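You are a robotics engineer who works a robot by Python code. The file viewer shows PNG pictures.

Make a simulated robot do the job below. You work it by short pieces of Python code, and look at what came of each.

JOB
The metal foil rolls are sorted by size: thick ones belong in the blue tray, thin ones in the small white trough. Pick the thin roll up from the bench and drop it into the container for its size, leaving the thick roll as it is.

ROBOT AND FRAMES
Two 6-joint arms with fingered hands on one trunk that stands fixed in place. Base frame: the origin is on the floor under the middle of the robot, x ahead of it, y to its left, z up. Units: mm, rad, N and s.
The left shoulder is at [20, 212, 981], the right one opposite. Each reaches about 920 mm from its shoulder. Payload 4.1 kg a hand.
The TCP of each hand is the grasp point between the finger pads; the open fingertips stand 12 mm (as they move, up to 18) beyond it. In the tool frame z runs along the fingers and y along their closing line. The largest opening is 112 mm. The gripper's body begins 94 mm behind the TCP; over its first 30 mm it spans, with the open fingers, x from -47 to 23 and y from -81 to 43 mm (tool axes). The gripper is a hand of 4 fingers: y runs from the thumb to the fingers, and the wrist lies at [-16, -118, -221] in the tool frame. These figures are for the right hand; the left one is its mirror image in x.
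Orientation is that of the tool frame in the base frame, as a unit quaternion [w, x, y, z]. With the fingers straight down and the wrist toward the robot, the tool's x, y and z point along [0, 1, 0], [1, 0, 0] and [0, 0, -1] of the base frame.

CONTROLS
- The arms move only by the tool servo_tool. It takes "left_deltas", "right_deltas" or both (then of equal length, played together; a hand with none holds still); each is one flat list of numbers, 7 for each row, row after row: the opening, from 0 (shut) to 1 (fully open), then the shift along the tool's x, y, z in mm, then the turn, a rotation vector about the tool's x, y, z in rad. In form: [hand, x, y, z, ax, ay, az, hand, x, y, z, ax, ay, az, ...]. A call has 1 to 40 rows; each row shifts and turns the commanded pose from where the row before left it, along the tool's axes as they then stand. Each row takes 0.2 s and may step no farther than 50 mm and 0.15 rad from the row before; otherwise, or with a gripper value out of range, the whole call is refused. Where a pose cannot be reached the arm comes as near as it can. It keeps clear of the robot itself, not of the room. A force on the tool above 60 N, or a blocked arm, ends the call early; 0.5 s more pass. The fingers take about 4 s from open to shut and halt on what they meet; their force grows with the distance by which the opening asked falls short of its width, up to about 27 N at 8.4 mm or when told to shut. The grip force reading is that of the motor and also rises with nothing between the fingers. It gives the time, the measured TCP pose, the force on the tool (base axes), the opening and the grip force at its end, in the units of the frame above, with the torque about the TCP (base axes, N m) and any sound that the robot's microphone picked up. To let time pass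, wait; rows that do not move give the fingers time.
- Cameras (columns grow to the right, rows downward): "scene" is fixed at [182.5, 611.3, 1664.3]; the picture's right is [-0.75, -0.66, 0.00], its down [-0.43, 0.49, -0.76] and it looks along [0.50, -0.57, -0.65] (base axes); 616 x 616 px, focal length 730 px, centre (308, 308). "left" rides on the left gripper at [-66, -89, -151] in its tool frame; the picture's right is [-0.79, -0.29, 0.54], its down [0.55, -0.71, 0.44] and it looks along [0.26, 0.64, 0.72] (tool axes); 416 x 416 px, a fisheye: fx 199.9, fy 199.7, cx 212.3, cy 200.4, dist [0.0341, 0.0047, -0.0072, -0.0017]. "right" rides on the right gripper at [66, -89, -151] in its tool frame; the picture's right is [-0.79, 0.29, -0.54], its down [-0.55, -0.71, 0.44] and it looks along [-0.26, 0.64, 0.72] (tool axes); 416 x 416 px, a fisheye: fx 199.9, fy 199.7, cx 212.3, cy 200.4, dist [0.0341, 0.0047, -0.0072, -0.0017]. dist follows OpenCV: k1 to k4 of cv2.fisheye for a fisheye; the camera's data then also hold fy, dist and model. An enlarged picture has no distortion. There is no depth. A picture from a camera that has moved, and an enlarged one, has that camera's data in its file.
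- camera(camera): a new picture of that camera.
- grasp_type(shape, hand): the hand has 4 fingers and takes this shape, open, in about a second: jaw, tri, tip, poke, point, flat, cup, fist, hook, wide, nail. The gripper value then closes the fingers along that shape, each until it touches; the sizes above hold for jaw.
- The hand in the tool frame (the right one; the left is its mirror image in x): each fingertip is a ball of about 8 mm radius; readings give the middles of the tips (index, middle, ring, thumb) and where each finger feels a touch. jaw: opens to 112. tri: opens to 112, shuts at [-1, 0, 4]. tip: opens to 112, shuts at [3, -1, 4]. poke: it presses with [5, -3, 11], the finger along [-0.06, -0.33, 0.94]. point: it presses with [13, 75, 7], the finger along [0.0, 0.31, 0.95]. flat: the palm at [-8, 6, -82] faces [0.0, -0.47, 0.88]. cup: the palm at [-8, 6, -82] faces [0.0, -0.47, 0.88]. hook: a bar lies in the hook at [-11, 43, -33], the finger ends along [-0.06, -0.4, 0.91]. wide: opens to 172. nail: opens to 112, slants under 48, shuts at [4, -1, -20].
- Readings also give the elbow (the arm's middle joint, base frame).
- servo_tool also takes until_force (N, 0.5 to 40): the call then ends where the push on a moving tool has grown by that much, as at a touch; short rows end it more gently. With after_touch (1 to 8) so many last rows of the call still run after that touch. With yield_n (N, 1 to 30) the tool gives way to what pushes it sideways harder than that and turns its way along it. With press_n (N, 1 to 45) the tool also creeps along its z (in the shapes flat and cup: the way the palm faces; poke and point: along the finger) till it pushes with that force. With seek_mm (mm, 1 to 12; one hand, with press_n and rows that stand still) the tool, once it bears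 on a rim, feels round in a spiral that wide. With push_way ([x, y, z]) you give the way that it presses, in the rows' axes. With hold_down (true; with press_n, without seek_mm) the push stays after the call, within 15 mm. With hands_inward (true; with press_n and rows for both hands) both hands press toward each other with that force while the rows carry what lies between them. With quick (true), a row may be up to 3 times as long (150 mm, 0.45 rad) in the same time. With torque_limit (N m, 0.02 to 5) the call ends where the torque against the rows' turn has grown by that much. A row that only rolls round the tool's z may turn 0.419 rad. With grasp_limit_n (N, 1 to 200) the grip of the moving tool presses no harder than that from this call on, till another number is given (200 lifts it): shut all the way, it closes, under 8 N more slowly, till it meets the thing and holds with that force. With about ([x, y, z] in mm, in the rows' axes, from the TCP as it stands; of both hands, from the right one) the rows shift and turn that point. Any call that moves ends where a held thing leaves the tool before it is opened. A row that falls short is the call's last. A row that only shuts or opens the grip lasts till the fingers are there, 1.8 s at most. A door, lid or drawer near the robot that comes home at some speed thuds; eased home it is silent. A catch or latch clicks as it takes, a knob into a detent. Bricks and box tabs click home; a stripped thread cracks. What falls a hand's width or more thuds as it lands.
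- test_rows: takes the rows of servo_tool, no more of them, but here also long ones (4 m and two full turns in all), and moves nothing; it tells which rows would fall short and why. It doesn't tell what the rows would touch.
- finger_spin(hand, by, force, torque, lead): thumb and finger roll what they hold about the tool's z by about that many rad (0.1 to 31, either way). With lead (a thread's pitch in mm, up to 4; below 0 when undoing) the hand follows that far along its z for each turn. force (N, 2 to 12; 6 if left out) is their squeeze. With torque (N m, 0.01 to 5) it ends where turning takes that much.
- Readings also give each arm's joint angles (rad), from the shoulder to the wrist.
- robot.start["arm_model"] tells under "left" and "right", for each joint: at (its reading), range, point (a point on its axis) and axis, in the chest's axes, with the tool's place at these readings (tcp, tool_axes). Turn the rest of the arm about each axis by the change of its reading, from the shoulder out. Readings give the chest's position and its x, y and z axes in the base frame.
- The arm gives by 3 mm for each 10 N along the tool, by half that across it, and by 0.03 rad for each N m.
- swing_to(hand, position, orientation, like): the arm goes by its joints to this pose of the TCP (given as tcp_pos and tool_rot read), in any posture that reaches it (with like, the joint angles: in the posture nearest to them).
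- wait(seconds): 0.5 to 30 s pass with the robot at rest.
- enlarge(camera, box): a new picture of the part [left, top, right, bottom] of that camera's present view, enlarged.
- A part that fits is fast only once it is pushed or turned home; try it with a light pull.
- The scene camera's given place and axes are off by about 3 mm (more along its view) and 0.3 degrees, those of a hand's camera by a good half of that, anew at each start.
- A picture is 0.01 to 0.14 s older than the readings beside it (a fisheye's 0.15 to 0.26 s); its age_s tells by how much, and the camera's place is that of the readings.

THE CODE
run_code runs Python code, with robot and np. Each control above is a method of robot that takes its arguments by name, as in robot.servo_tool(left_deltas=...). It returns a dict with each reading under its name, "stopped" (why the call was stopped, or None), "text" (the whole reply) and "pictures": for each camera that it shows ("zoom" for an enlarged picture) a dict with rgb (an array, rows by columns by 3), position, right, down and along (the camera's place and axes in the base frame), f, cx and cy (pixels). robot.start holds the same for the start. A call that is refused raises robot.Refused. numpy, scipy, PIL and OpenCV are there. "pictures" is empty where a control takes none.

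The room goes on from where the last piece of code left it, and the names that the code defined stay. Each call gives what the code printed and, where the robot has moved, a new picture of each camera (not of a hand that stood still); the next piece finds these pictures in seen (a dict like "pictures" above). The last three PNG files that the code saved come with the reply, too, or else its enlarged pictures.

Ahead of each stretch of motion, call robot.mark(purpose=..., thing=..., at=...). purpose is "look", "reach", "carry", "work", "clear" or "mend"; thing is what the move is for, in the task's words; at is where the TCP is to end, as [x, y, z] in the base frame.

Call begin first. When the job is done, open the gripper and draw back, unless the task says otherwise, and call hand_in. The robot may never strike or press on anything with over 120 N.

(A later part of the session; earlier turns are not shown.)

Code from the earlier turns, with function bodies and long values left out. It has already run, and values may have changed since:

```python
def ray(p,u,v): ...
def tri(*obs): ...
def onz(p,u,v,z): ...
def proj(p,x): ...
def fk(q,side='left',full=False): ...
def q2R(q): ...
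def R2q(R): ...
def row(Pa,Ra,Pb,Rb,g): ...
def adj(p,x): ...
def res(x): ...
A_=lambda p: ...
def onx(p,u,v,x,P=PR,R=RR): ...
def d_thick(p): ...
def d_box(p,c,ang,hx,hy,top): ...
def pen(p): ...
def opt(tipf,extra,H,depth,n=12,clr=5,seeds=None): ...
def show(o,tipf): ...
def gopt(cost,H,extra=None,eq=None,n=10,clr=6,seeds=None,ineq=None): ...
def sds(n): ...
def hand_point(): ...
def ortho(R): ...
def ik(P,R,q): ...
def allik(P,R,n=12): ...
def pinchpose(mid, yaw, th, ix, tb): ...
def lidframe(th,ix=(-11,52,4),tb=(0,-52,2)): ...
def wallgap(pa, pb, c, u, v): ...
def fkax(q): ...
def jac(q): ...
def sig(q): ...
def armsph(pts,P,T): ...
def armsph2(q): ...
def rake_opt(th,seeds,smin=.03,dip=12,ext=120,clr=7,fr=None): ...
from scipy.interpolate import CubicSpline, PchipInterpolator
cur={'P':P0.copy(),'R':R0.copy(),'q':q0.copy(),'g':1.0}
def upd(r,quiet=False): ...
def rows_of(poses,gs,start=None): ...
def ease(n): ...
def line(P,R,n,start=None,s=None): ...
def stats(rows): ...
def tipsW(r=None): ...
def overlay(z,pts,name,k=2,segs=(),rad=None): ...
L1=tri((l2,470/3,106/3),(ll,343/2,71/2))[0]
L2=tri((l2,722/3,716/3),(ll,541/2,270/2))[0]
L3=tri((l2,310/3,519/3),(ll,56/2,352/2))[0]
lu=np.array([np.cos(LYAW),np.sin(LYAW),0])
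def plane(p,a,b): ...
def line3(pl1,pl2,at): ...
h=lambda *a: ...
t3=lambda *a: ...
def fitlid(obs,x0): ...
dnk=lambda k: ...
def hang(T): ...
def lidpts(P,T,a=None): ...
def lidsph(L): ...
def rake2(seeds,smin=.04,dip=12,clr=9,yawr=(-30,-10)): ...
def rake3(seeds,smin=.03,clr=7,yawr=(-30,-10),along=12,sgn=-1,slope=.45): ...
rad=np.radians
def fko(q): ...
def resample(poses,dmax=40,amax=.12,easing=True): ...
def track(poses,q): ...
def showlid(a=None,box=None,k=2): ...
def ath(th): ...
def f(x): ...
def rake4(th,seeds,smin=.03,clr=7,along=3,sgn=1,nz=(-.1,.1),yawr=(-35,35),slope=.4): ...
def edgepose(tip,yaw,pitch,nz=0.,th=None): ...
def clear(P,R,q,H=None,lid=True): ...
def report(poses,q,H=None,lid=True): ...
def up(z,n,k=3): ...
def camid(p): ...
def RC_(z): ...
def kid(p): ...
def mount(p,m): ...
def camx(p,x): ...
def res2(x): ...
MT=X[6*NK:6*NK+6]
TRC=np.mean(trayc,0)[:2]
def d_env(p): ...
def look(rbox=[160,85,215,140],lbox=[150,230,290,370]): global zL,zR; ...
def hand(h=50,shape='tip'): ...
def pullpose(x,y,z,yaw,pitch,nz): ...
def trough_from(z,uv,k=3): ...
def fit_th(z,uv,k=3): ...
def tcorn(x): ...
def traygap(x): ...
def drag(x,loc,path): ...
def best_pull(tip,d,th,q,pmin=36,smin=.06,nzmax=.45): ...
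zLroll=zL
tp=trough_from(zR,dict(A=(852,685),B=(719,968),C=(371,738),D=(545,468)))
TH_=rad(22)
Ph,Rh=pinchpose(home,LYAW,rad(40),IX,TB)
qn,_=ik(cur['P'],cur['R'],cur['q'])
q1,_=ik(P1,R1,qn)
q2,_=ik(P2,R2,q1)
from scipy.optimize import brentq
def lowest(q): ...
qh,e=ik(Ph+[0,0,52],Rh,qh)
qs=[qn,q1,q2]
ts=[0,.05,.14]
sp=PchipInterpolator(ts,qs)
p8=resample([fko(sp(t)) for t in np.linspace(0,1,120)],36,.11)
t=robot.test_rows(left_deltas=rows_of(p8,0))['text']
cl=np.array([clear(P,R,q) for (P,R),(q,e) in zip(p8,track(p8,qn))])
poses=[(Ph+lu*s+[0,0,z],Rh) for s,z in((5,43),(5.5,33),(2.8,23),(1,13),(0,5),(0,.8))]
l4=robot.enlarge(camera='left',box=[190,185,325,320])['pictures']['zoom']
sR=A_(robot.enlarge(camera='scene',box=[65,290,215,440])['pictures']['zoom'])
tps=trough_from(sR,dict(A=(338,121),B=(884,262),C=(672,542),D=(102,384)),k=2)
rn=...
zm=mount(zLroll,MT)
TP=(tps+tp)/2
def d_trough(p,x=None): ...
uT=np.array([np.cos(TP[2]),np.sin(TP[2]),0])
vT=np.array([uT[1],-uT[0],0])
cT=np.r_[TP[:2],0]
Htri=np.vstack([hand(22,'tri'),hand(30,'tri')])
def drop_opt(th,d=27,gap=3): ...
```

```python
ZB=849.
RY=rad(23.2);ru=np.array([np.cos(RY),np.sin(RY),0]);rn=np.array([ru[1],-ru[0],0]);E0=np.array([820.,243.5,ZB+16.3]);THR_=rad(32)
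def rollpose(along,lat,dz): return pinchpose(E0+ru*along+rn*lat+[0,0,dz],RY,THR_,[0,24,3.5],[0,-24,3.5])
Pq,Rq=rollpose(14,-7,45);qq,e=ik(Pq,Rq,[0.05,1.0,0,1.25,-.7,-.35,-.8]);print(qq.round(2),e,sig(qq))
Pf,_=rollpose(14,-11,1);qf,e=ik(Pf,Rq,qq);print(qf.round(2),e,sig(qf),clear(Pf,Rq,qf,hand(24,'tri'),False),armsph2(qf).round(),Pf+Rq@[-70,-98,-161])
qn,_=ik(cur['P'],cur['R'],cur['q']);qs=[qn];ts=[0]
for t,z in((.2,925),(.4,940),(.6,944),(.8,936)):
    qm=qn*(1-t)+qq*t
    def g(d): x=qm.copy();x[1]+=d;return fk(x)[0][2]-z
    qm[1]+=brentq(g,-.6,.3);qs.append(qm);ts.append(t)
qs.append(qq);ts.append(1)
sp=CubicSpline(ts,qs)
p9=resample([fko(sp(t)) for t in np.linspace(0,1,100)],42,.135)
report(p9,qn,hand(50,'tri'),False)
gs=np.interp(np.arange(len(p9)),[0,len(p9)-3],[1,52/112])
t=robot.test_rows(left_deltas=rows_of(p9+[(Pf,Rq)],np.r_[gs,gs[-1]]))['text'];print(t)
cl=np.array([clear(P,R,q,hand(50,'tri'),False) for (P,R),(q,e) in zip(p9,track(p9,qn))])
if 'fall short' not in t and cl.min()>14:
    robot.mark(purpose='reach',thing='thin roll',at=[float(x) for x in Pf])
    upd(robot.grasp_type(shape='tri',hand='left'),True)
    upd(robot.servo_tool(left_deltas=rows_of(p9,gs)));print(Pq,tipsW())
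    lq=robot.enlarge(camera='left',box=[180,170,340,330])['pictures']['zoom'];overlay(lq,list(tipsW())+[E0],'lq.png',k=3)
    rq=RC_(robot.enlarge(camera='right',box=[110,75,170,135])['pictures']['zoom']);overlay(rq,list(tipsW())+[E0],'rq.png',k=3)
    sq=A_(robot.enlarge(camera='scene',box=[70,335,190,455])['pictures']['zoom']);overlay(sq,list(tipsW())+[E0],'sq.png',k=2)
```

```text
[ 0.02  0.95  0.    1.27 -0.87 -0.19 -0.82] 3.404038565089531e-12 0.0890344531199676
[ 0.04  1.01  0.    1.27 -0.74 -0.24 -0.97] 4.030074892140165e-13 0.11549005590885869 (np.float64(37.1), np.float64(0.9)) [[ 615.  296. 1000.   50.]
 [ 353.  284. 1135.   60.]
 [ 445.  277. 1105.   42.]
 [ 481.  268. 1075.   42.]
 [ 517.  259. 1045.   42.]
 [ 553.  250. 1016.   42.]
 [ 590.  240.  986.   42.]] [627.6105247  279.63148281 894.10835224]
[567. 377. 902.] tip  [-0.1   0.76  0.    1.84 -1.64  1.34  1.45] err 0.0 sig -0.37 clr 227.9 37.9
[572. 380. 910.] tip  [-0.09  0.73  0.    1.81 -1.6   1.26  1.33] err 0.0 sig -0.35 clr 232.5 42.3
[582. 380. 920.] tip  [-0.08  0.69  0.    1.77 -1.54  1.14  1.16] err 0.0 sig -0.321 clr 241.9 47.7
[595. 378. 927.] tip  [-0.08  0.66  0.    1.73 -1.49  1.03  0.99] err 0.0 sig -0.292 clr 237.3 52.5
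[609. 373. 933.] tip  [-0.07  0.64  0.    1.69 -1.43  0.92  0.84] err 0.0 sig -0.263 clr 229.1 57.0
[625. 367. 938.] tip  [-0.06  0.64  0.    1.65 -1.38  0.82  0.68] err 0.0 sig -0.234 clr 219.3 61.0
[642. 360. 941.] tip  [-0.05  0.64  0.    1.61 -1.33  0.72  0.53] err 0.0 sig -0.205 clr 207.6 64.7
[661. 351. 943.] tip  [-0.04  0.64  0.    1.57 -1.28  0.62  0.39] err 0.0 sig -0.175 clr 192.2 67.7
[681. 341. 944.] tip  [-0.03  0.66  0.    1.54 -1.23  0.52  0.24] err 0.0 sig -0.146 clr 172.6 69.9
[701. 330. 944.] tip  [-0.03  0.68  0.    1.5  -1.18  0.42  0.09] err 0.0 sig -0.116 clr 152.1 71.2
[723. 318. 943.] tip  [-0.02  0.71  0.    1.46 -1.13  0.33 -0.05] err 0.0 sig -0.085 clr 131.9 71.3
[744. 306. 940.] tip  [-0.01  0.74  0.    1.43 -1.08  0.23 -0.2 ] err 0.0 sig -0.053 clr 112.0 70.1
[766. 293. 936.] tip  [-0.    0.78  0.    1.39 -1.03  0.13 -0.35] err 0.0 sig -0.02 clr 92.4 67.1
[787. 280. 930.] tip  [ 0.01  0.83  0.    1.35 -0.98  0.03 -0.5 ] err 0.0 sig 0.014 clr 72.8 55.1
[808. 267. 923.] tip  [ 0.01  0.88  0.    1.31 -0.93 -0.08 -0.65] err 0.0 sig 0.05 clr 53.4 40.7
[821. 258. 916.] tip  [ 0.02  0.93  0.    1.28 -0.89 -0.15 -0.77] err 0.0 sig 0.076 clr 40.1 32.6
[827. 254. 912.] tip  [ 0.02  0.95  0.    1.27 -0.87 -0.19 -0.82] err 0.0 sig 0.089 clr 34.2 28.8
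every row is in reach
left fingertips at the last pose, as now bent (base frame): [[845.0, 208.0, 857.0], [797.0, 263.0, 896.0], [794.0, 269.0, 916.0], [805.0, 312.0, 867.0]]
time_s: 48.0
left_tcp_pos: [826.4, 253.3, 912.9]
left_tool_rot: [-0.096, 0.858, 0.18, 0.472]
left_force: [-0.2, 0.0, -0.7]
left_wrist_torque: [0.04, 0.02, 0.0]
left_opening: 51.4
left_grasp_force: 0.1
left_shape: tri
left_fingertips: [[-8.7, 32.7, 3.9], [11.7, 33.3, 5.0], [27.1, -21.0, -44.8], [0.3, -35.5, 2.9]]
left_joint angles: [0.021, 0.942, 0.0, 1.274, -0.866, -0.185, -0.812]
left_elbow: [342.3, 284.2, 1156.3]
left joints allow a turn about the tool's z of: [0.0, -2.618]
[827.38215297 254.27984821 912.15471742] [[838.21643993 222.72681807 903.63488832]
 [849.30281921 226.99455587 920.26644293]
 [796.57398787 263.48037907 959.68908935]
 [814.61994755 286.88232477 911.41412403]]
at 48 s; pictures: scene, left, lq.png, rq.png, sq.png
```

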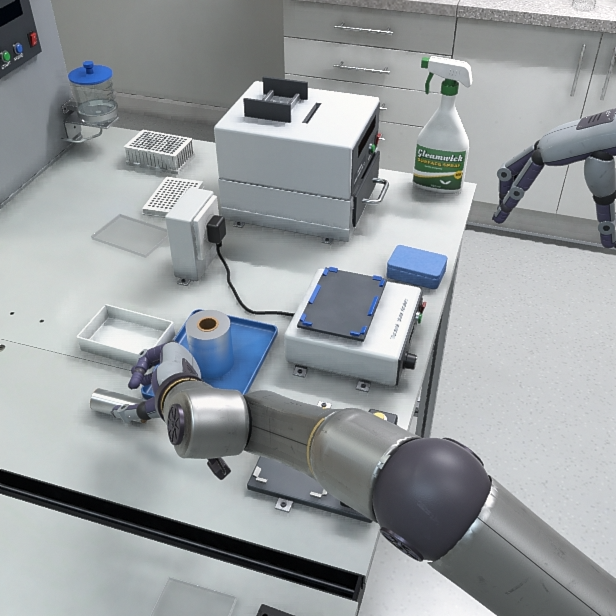

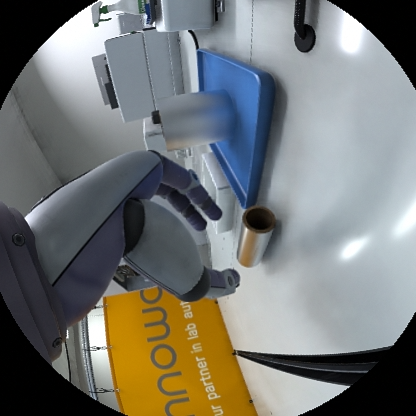

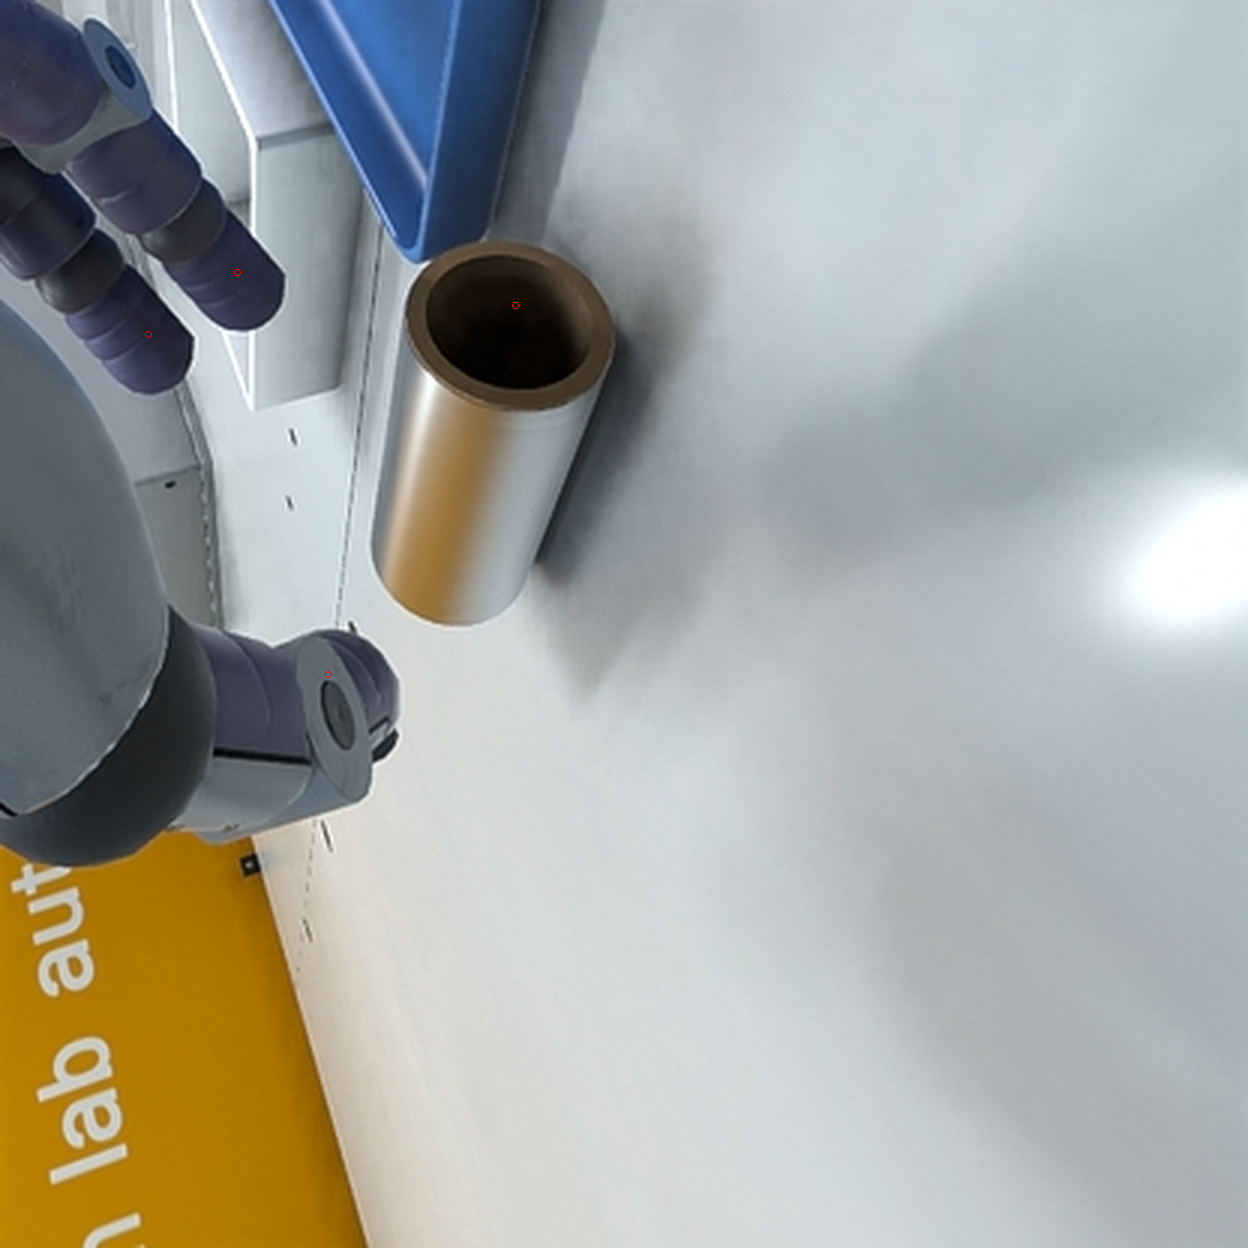

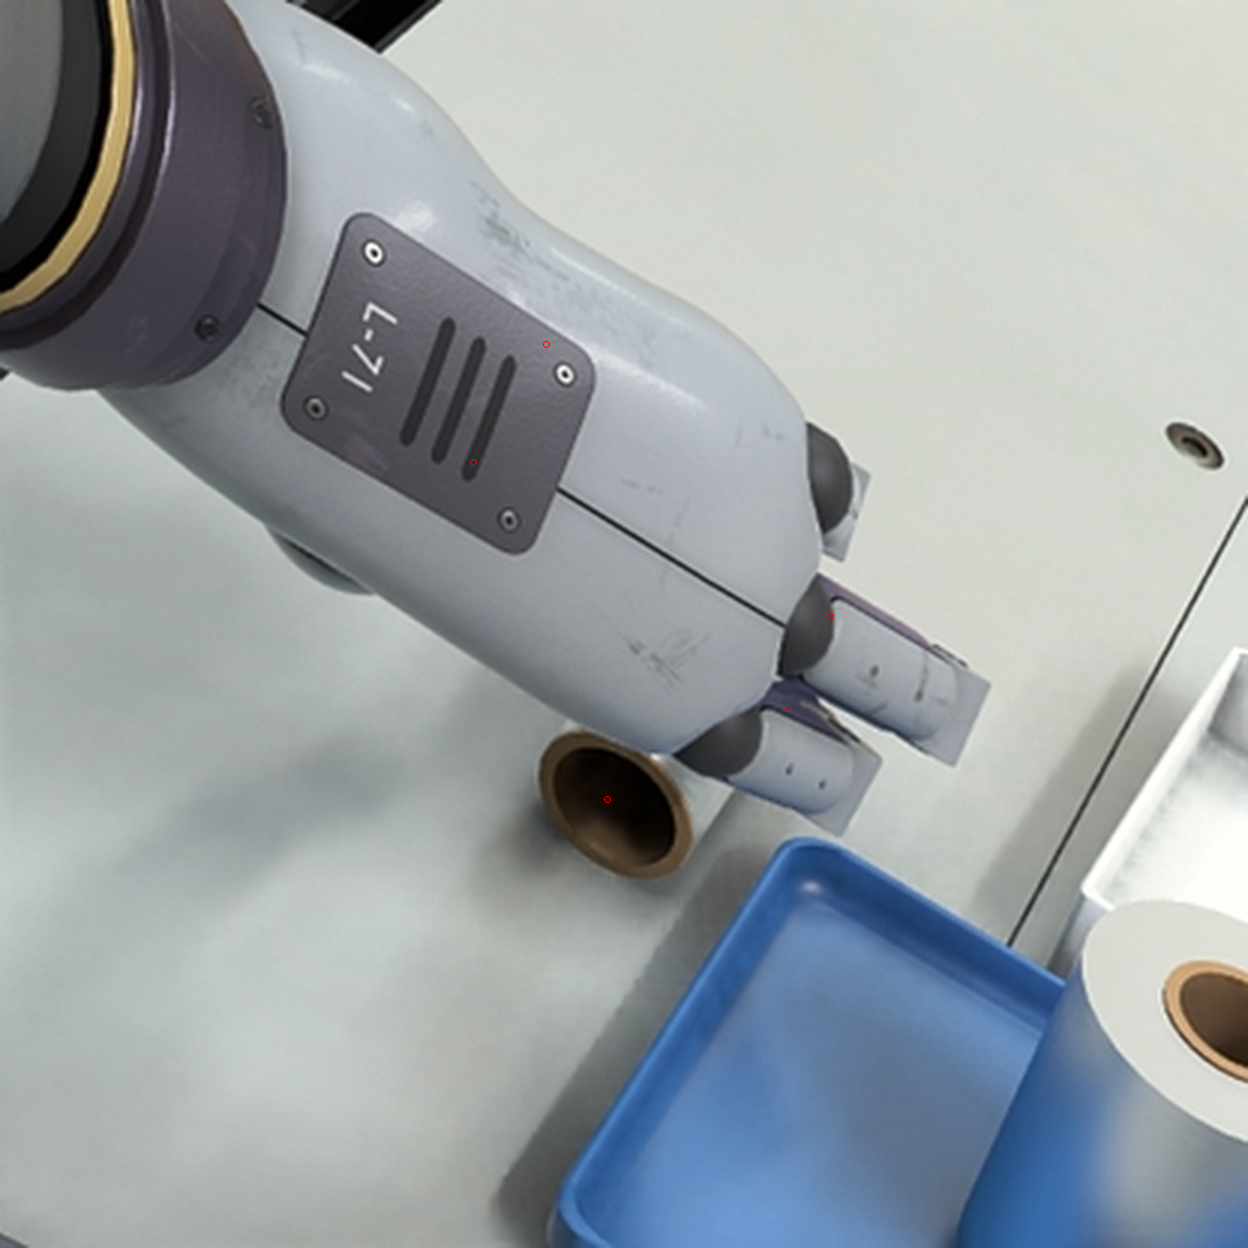

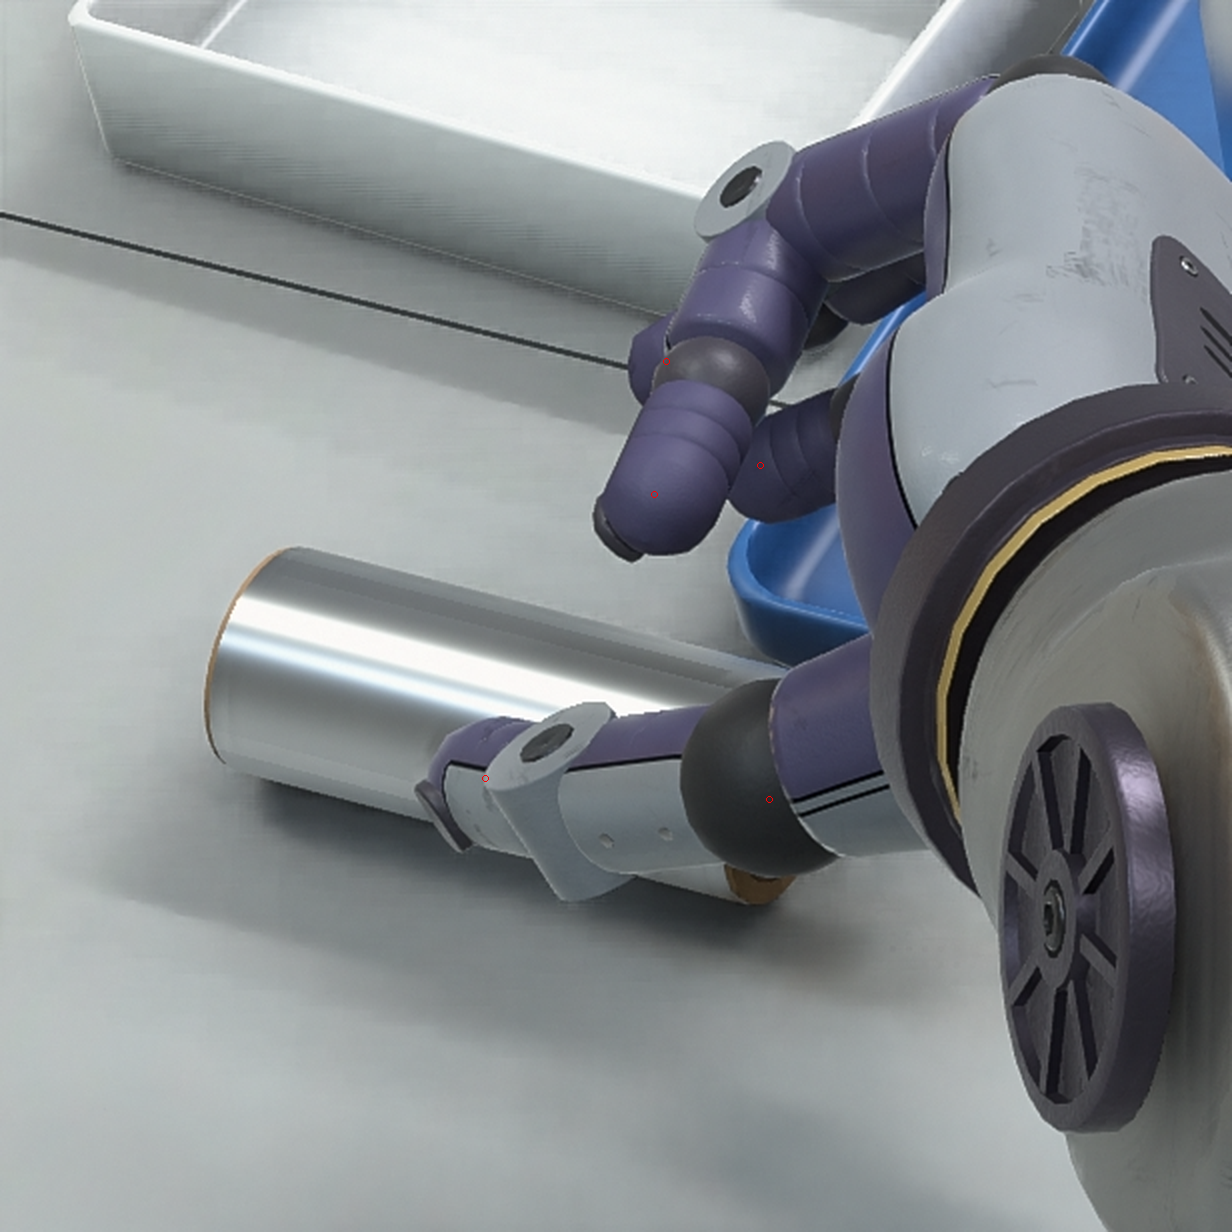

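```python
way=[(-6,32,52),(-6,21,52),(-7,15,51),(-10,15.3,48),(-13,16.5,45),(-16,18,43),(-19,19,43),(-19.5,17,43),(-18.5,10,43),(-17.5,4,43),(-17.5,1.2,43)]
p10=[rollpose(14.5,l,z) for l,z,g in way];gs=[g/112 for l,z,g in way]
for (P,R),g in zip(p10,gs):
    H=hand(g*56+7,'tri');sp=H[:,:3]@R.T+P;print(P.round(),(d_box(sp,TRC+[0,1.5],rad(23.5),75,100,863)-H[:,3]).min().round(1))
upd(robot.servo_tool(left_deltas=rows_of(p10,gs),until_force=8));print(tipsW())
lq=robot.enlarge(camera='left',box=[160,160,320,320])['pictures']['zoom'];overlay(lq,list(tipsW())+[E0,E0-rn*17.5],'lq.png',k=3)
sq=A_(robot.enlarge(camera='scene',box=[60,345,180,465])['pictures']['zoom']);overlay(sq,list(tipsW())+[E0,E0-rn*17.5],'sq.png',k=2)
```

```text
[828. 254. 899.] 18.4
[828. 254. 888.] 7.8
[828. 254. 882.] 3.2
[827. 257. 882.] 6.6
[825. 260. 884.] 11.0
[824. 263. 885.] 14.6
[823. 266. 886.] 17.3
[823. 266. 884.] 16.3
[823. 265. 877.] 10.7
[824. 264. 871.] 5.6
[824. 264. 868.] 3.9
time_s: 51.3
left_tcp_pos: [825.6, 264.8, 867.2]
left_tool_rot: [-0.098, 0.855, 0.174, 0.479]
left_force: [-0.1, 0.1, 0.1]
left_wrist_torque: [-0.01, 0.0, -0.01]
left_opening: 43.1
left_grasp_force: 0.2
left_shape: tri
left_fingertips: [[-8.7, 29.0, 4.2], [11.3, 29.5, 4.0], [27.1, -21.0, -44.8], [0.1, -30.6, 3.8]]
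left_touch: [[-13.6, 32.9, 13.7], -, -, -]
left_joint angles: [0.056, 0.998, 0.0, 1.286, -0.752, -0.26, -0.967]
left_elbow: [353.0, 287.1, 1137.6]
left joints allow a turn about the tool's z of: [0.0, -2.618]
[[836.0606834  237.7445024  857.56131998]
 [845.71429805 241.28924852 874.72326915]
 [795.25593745 274.67258209 913.72117787]
 [816.65655803 294.25034098 865.32856692]]
at 51 s; pictures: scene, left, lq.png, sq.png
```

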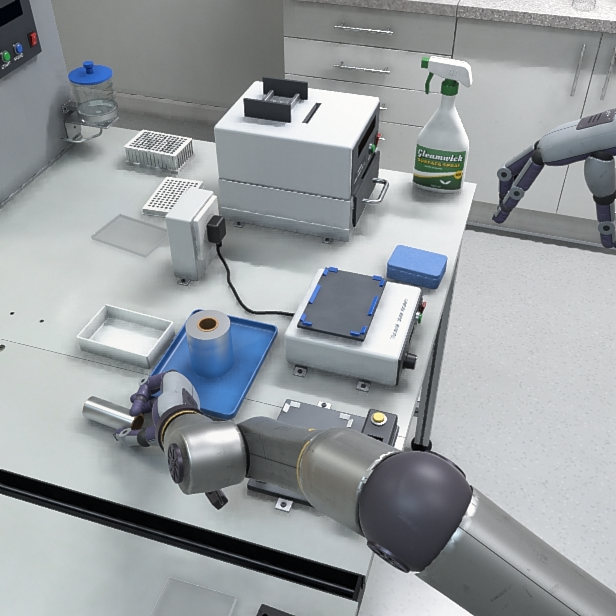

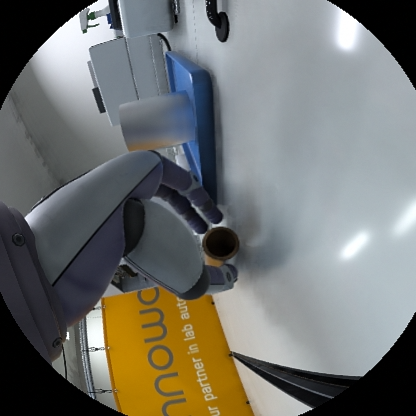

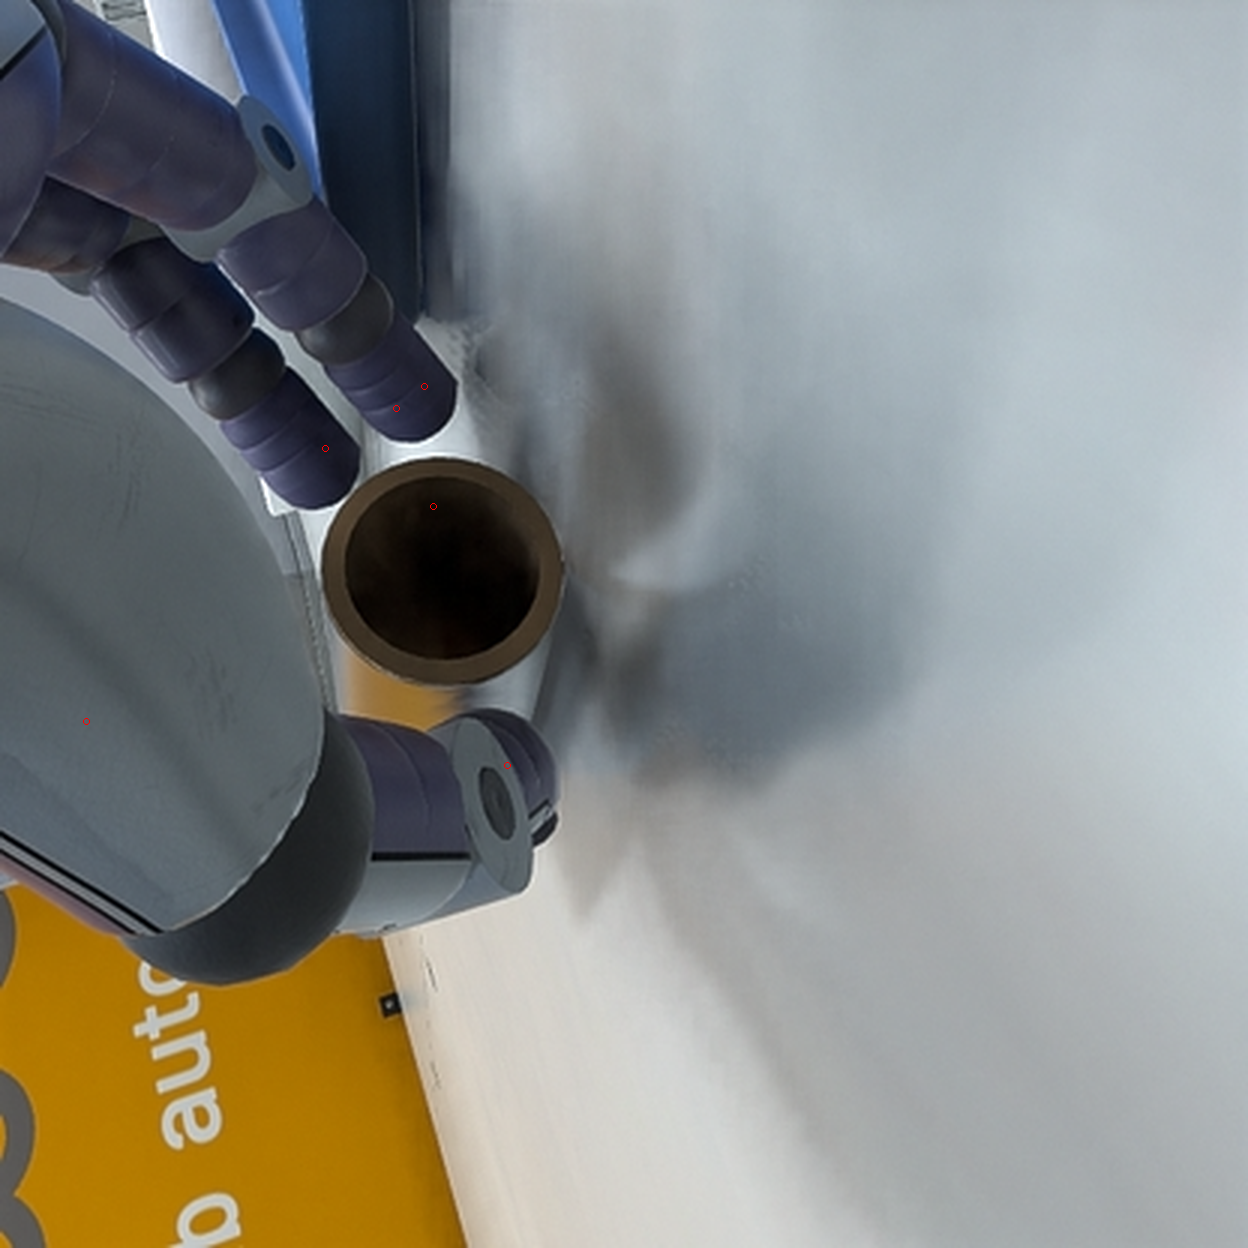

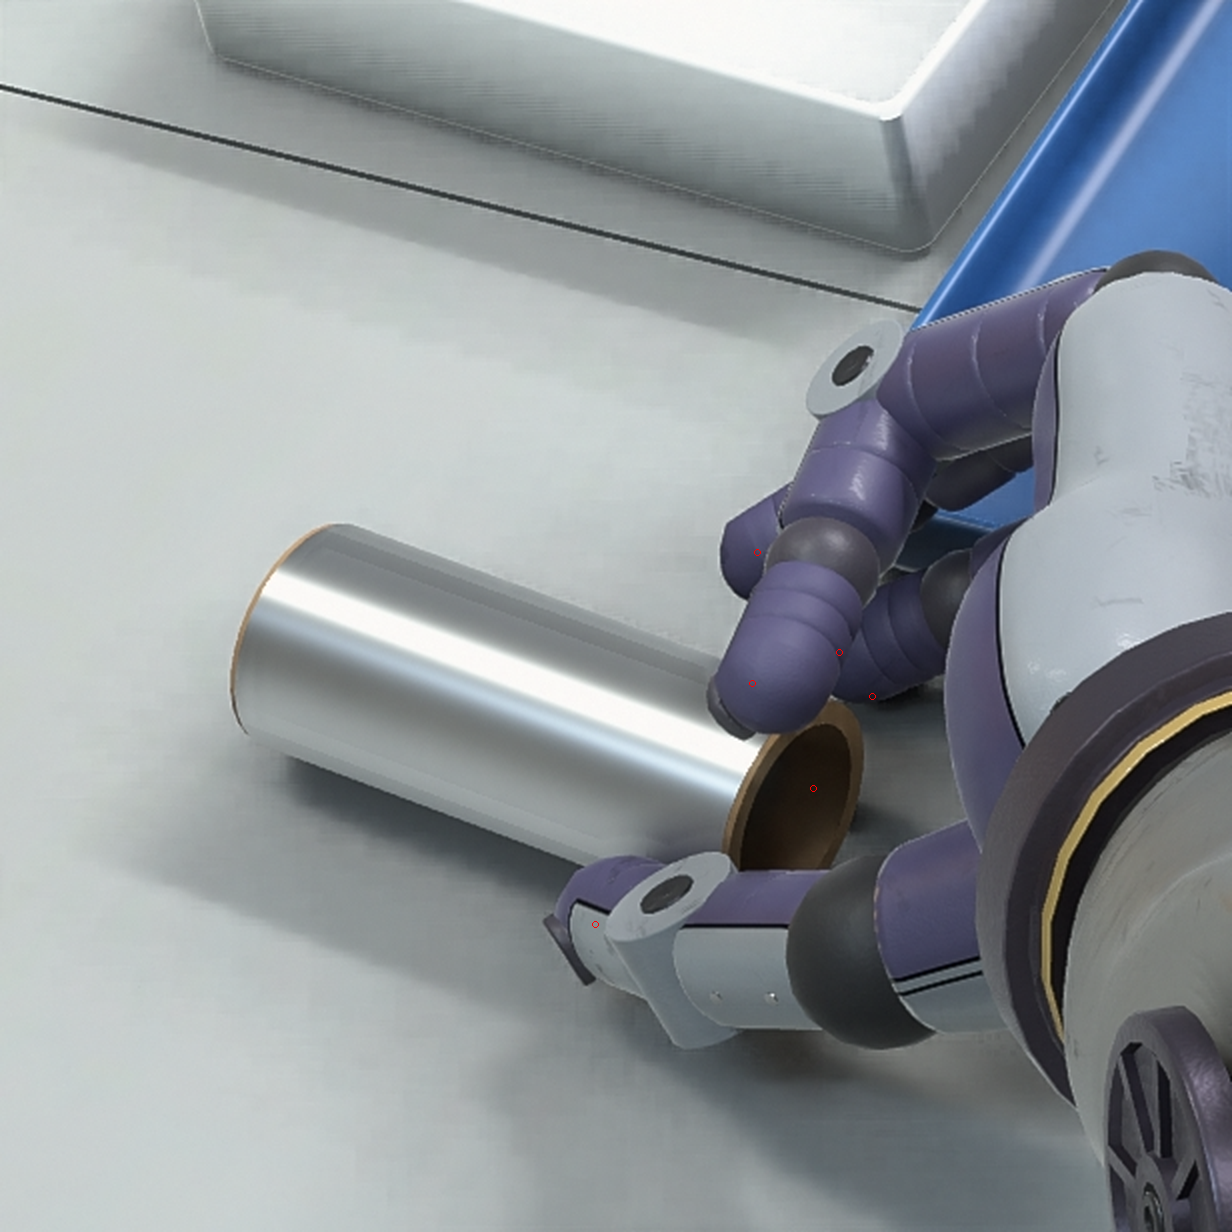

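```python
e0=onz(sq,793/2,808/2,ZB+16.3);e1=onz(sq,298/2,630/2,ZB+16.3);print(e0,e1,np.degrees(np.arctan2(*(e1-e0)[1::-1])),np.linalg.norm(e1-e0))
e0=e0+[.5,2,0];yaw=np.arctan2(*(e1-e0+[.5,2,0])[1::-1]);au=np.array([np.cos(yaw),np.sin(yaw),0])
print('tips along',((tipsW()-e0)@au).round(1),'lat',((tipsW()-e0)@[au[1],-au[0],0]).round(1))
Pf,Rf=pinchpose(e0+au*14+[0,0,1.6],(yaw+RY)/2,THR_,[0,24,3.5],[0,-24,3.5]);print(Pf,cur['P'])
upd(robot.servo_tool(left_deltas=rows_of([(Pf,Rf)],38/112)+[0,0,0,0,0,0,0]*2,grasp_limit_n=9));print(tipsW())
if 22<cur['r']['left_opening']<36:
    robot.mark(purpose='carry',thing='thin roll, to the small white trough',at=[925,165,915])
    upd(robot.servo_tool(left_deltas=rows_of([(cur['P']+[0,0,z],cur['R']) for z in(6,18,32)],0)))
lq=robot.enlarge(camera='left',box=[160,160,320,320])['pictures']['zoom'];overlay(lq,list(tipsW()),'lq.png',k=2)
sq=A_(robot.enlarge(camera='scene',box=[60,345,180,465])['pictures']['zoom']);overlay(sq,list(tipsW()),'sq.png',k=2)
```

```text
[812.5 263.6 865.3] [891.  288.7 865.3] 17.731428945240697 82.41516850677428
tips along [ 13.5  23.8 -14.1  12.2] lat [ 33.6  33.1 -14.  -26.2]
[823.55410164 268.8259676  868.75471742] [825.6 264.8 867.2]
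time_s: 53.4
left_tcp_pos: [822.2, 268.0, 870.4]
left_tool_rot: [-0.085, 0.862, 0.155, 0.475]
left_force: [0.3, 0.3, 0.3]
left_mean force: [0.11, -0.02, 0.5]
left_wrist_torque: [-0.01, -0.01, 0.03]
left_opening: 25.2
left_grasp_force: 9.1
left_shape: tri
left_fingertips: [[-8.4, 21.2, 4.2], [11.0, 19.0, 4.0], [26.8, -23.4, -58.4], [-0.6, -21.6, 2.8]]
left_touch: [[-7.0, 14.6, 3.9], [8.7, 15.7, 6.1], -, [-1.2, -15.2, 3.6]]
left_joint angles: [0.096, 0.988, 0.0, 1.306, -0.99, -0.297, -0.77]
left_elbow: [351.6, 301.5, 1133.2]
left joints allow a turn about the tool's z of: [0.0, -2.793]
[[828.70100098 247.7926504  861.07047651]
 [837.48967746 253.41418755 877.57494517]
 [781.18584905 277.77645649 924.23883655]
 [816.60216318 288.96067821 868.3815373 ]]
time_s: 54.4
left_tcp_pos: [823.2, 267.0, 901.8]
left_tool_rot: [-0.085, 0.862, 0.155, 0.475]
left_force: [0.0, 0.0, -0.2]
left_wrist_torque: [-0.04, 0.0, -0.03]
left_opening: 25.4
left_grasp_force: 9.0
left_shape: tri
left_fingertips: [[-8.4, 21.2, 4.2], [11.0, 19.0, 4.0], [26.7, -25.6, -63.5], [-0.6, -21.6, 2.8]]
left_touch: [[-6.8, 15.3, 4.0], [8.4, 13.5, 6.3], -, [-2.8, -16.0, 3.8]]
left_joint angles: [0.089, 0.941, 0.0, 1.307, -1.112, -0.267, -0.637]
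left_elbow: [339.2, 302.1, 1150.1]
left joints allow a turn about the tool's z of: [0.0, -2.793]
at 54 s; pictures: scene, left, lq.png, sq.png
```

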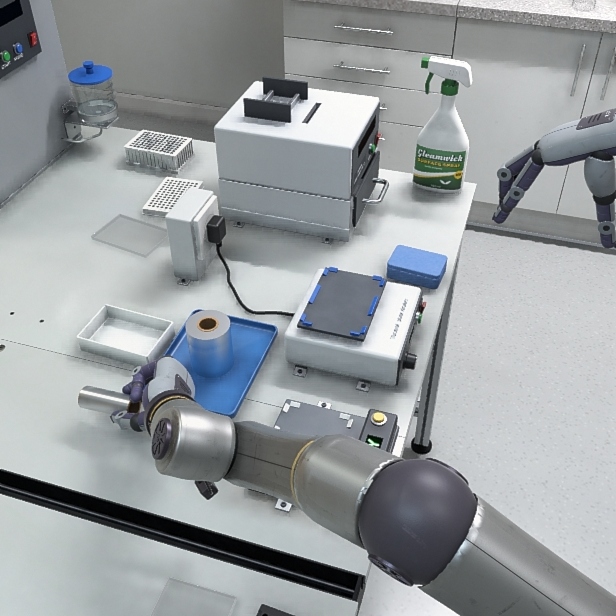

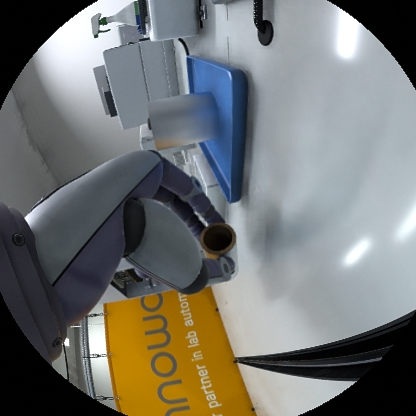

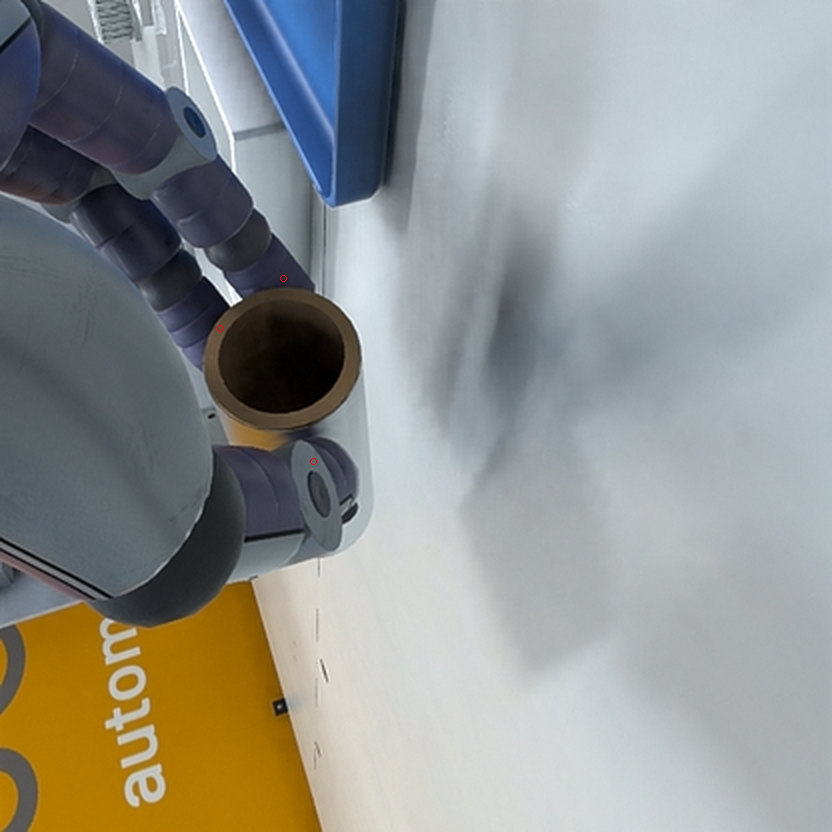

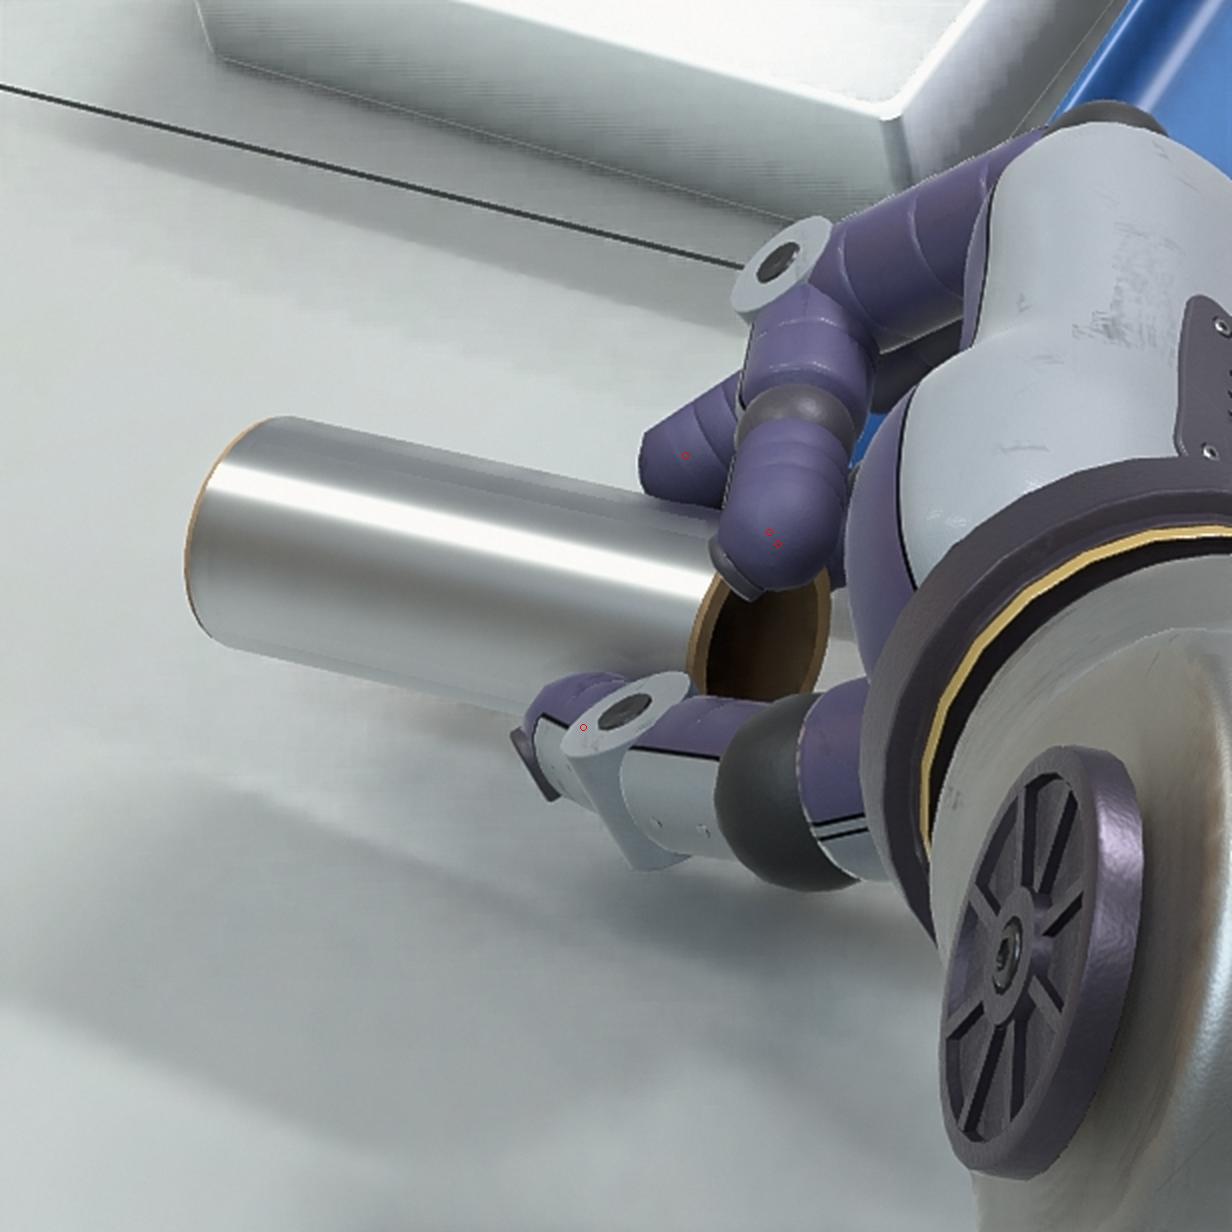

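```python
lq_=dict(lq);lq_['cy']=lq['cy']+5;lq_['cx']=lq['cx']-1
n0,r0=tri((lq_,*h(283,359)),(sq,*h(759,640)));n1,r1=tri((lq_,*h(319,503)),(sq,*h(250,527)));print(n0,r0,n1,r1,np.linalg.norm(n1-n0))
N0=cur['R'].T@(n0-cur['P']);N1=cur['R'].T@(n1-cur['P']);RA=(N1-N0)/np.linalg.norm(N1-N0);RCn=N0+RA*41.3;print(N0.round(1),RA.round(3),RCn.round(1))
Htri=np.vstack([hand(21,'tri'),hand(29,'tri')])
EXR=np.array([list(RCn+RA*s)+[16.5] for s in(-27,-10,10,27)])
def low(P,T):
    ax=T@RA;dn=np.array([0,0,-1.])+ax*ax[2];return P+T@(RCn+RA*41.3)+16.3*dn/np.linalg.norm(dn)
PIV=RCn-RA*29
def landing(P,T):
    # where the far end meets the floor if the roll pivots about the grip
    p=P+T@PIV;f=lambda ph:p[2]-70.3*np.sin(ph)-16.3*np.cos(ph)-851.5
    ph=brentq(f,-.5,1.3) if f(1.3)<0<f(-.5) else 1.3;a=(T@RA)*[1,1,0];a/=np.linalg.norm(a)
    return p+a*(70.3*np.cos(ph)-16.3*np.sin(ph))
def drop_opt(seed,ymax=.9):
    HH=np.vstack([Htri,EXR])
    def ineq(P,T,x):
        sp=HH[:,:3]@T.T+P;s=armsph2(x)
        return [*(d_trough(sp)-HH[:,3]-2.5),(sig(x)-.04)*1000,*(d_env(s[:,:3])-s[:,3]-12),low(P,T)[2]-856,(abs((T@RA)[:2]@uT[:2])/np.linalg.norm((T@RA)[:2])-np.cos(rad(20)))*1000,(ymax-T[2,1])*100,(P+T@PIV-cT)@vT+20]
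    o=gopt(lambda P,T,x:-(landing(P,T)-cT)@uT,Htri,ineq=ineq,seeds=[seed],n=1,clr=6)
    for v,q in o[:1]:
        P,T=fk(q);print('land',round(-v,1),'centre',(P+T@RCn).round(),'piv across',((P+T@PIV-cT)@vT).round(),'near end along',((P+T@N0-cT)@uT).round(),'axis',(T@RA).round(2),'low',low(P,T).round(),q.round(2),'P',P.round(),T.T.round(2).tolist())
    return o
for ym in(.9,.6,.4):
    for s in(np.array([-.04,1.51,0,.4,-.7,-.35,.06]),np.array([0,1.45,0,.5,-1.3,-.35,.3]),np.array([-.05,1.5,0,.35,-.1,-.35,.3])): o=drop_opt(s,ym)
```

```text
[811.4 264.5 900.2] [1.3, 1.3] [889.3 292.8 890. ] [1.1, 1.1] 83.50652669103175
[-7.7 -1.8 -9.2] [0.427 0.007 0.904] [ 9.9 -1.5 28.1]
land 8.6 centre [951. 177. 901.] piv across -20.0 near end along -49.0 axis [ 0.87  0.44 -0.23] low [983. 193. 875.] [-0.04  1.46  0.    0.45 -0.76 -0.3  -0.22] P [925. 165. 911.] [[0.24, 0.8, 0.56], [0.48, -0.59, 0.65], [0.84, 0.11, -0.52]]
land 8.6 centre [951. 177. 901.] piv across -20.0 near end along -49.0 axis [ 0.87  0.44 -0.23] low [983. 193. 875.] [-0.04  1.46  0.    0.45 -0.76 -0.3  -0.22] P [925. 165. 911.] [[0.24, 0.8, 0.56], [0.48, -0.59, 0.65], [0.84, 0.11, -0.52]]
land -21.8 centre [ 960.  171. 1013.] piv across -20.0 near end along -34.0 axis [0.8  0.09 0.6 ] low [1003.  176. 1025.] [-0.09  1.42  0.    0.46 -0.82 -0.28 -1.53] P [935. 166. 997.] [[-0.11, -0.38, 0.92], [0.34, -0.88, -0.32], [0.93, 0.28, 0.23]]
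land 8.3 centre [949. 176. 899.] piv across -20.0 near end along -51.0 axis [ 0.87  0.43 -0.23] low [982. 192. 874.] [-0.04  1.45  0.    0.48 -0.86 -0.28 -0.17] P [924. 164. 909.] [[0.27, 0.76, 0.59], [0.48, -0.64, 0.6], [0.83, 0.12, -0.54]]
land 8.3 centre [949. 176. 899.] piv across -20.0 near end along -51.0 axis [ 0.87  0.43 -0.23] low [982. 192. 874.] [-0.04  1.45  0.    0.48 -0.86 -0.28 -0.17] P [924. 164. 909.] [[0.27, 0.76, 0.59], [0.48, -0.64, 0.6], [0.83, 0.12, -0.54]]
land -27.8 centre [934. 161. 898.] piv across -20.0 near end along -55.0 axis [ 0.64  0.01 -0.77] low [948. 161. 856.] [-0.06  1.42  0.    0.4  -0.26 -0.07  0.44] P [916. 164. 922.] [[0.05, 0.86, -0.51], [0.74, 0.31, 0.6], [0.67, -0.4, -0.62]]
land -1.6 centre [938. 171. 898.] piv across -20.0 near end along -64.0 axis [ 0.9   0.39 -0.2 ] low [972. 186. 873.] [-0.02  1.36  0.    0.62 -1.26 -0.25  0.  ] P [912. 159. 907.] [[0.39, 0.58, 0.72], [0.45, -0.8, 0.4], [0.81, 0.17, -0.57]]
land -1.6 centre [938. 171. 898.] piv across -20.0 near end along -64.0 axis [ 0.9   0.39 -0.2 ] low [972. 186. 873.] [-0.02  1.36  0.    0.62 -1.26 -0.25  0.  ] P [912. 159. 907.] [[0.39, 0.58, 0.72], [0.45, -0.8, 0.4], [0.81, 0.17, -0.57]]
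at 54 s; pictures: none, as the robot has not moved
```

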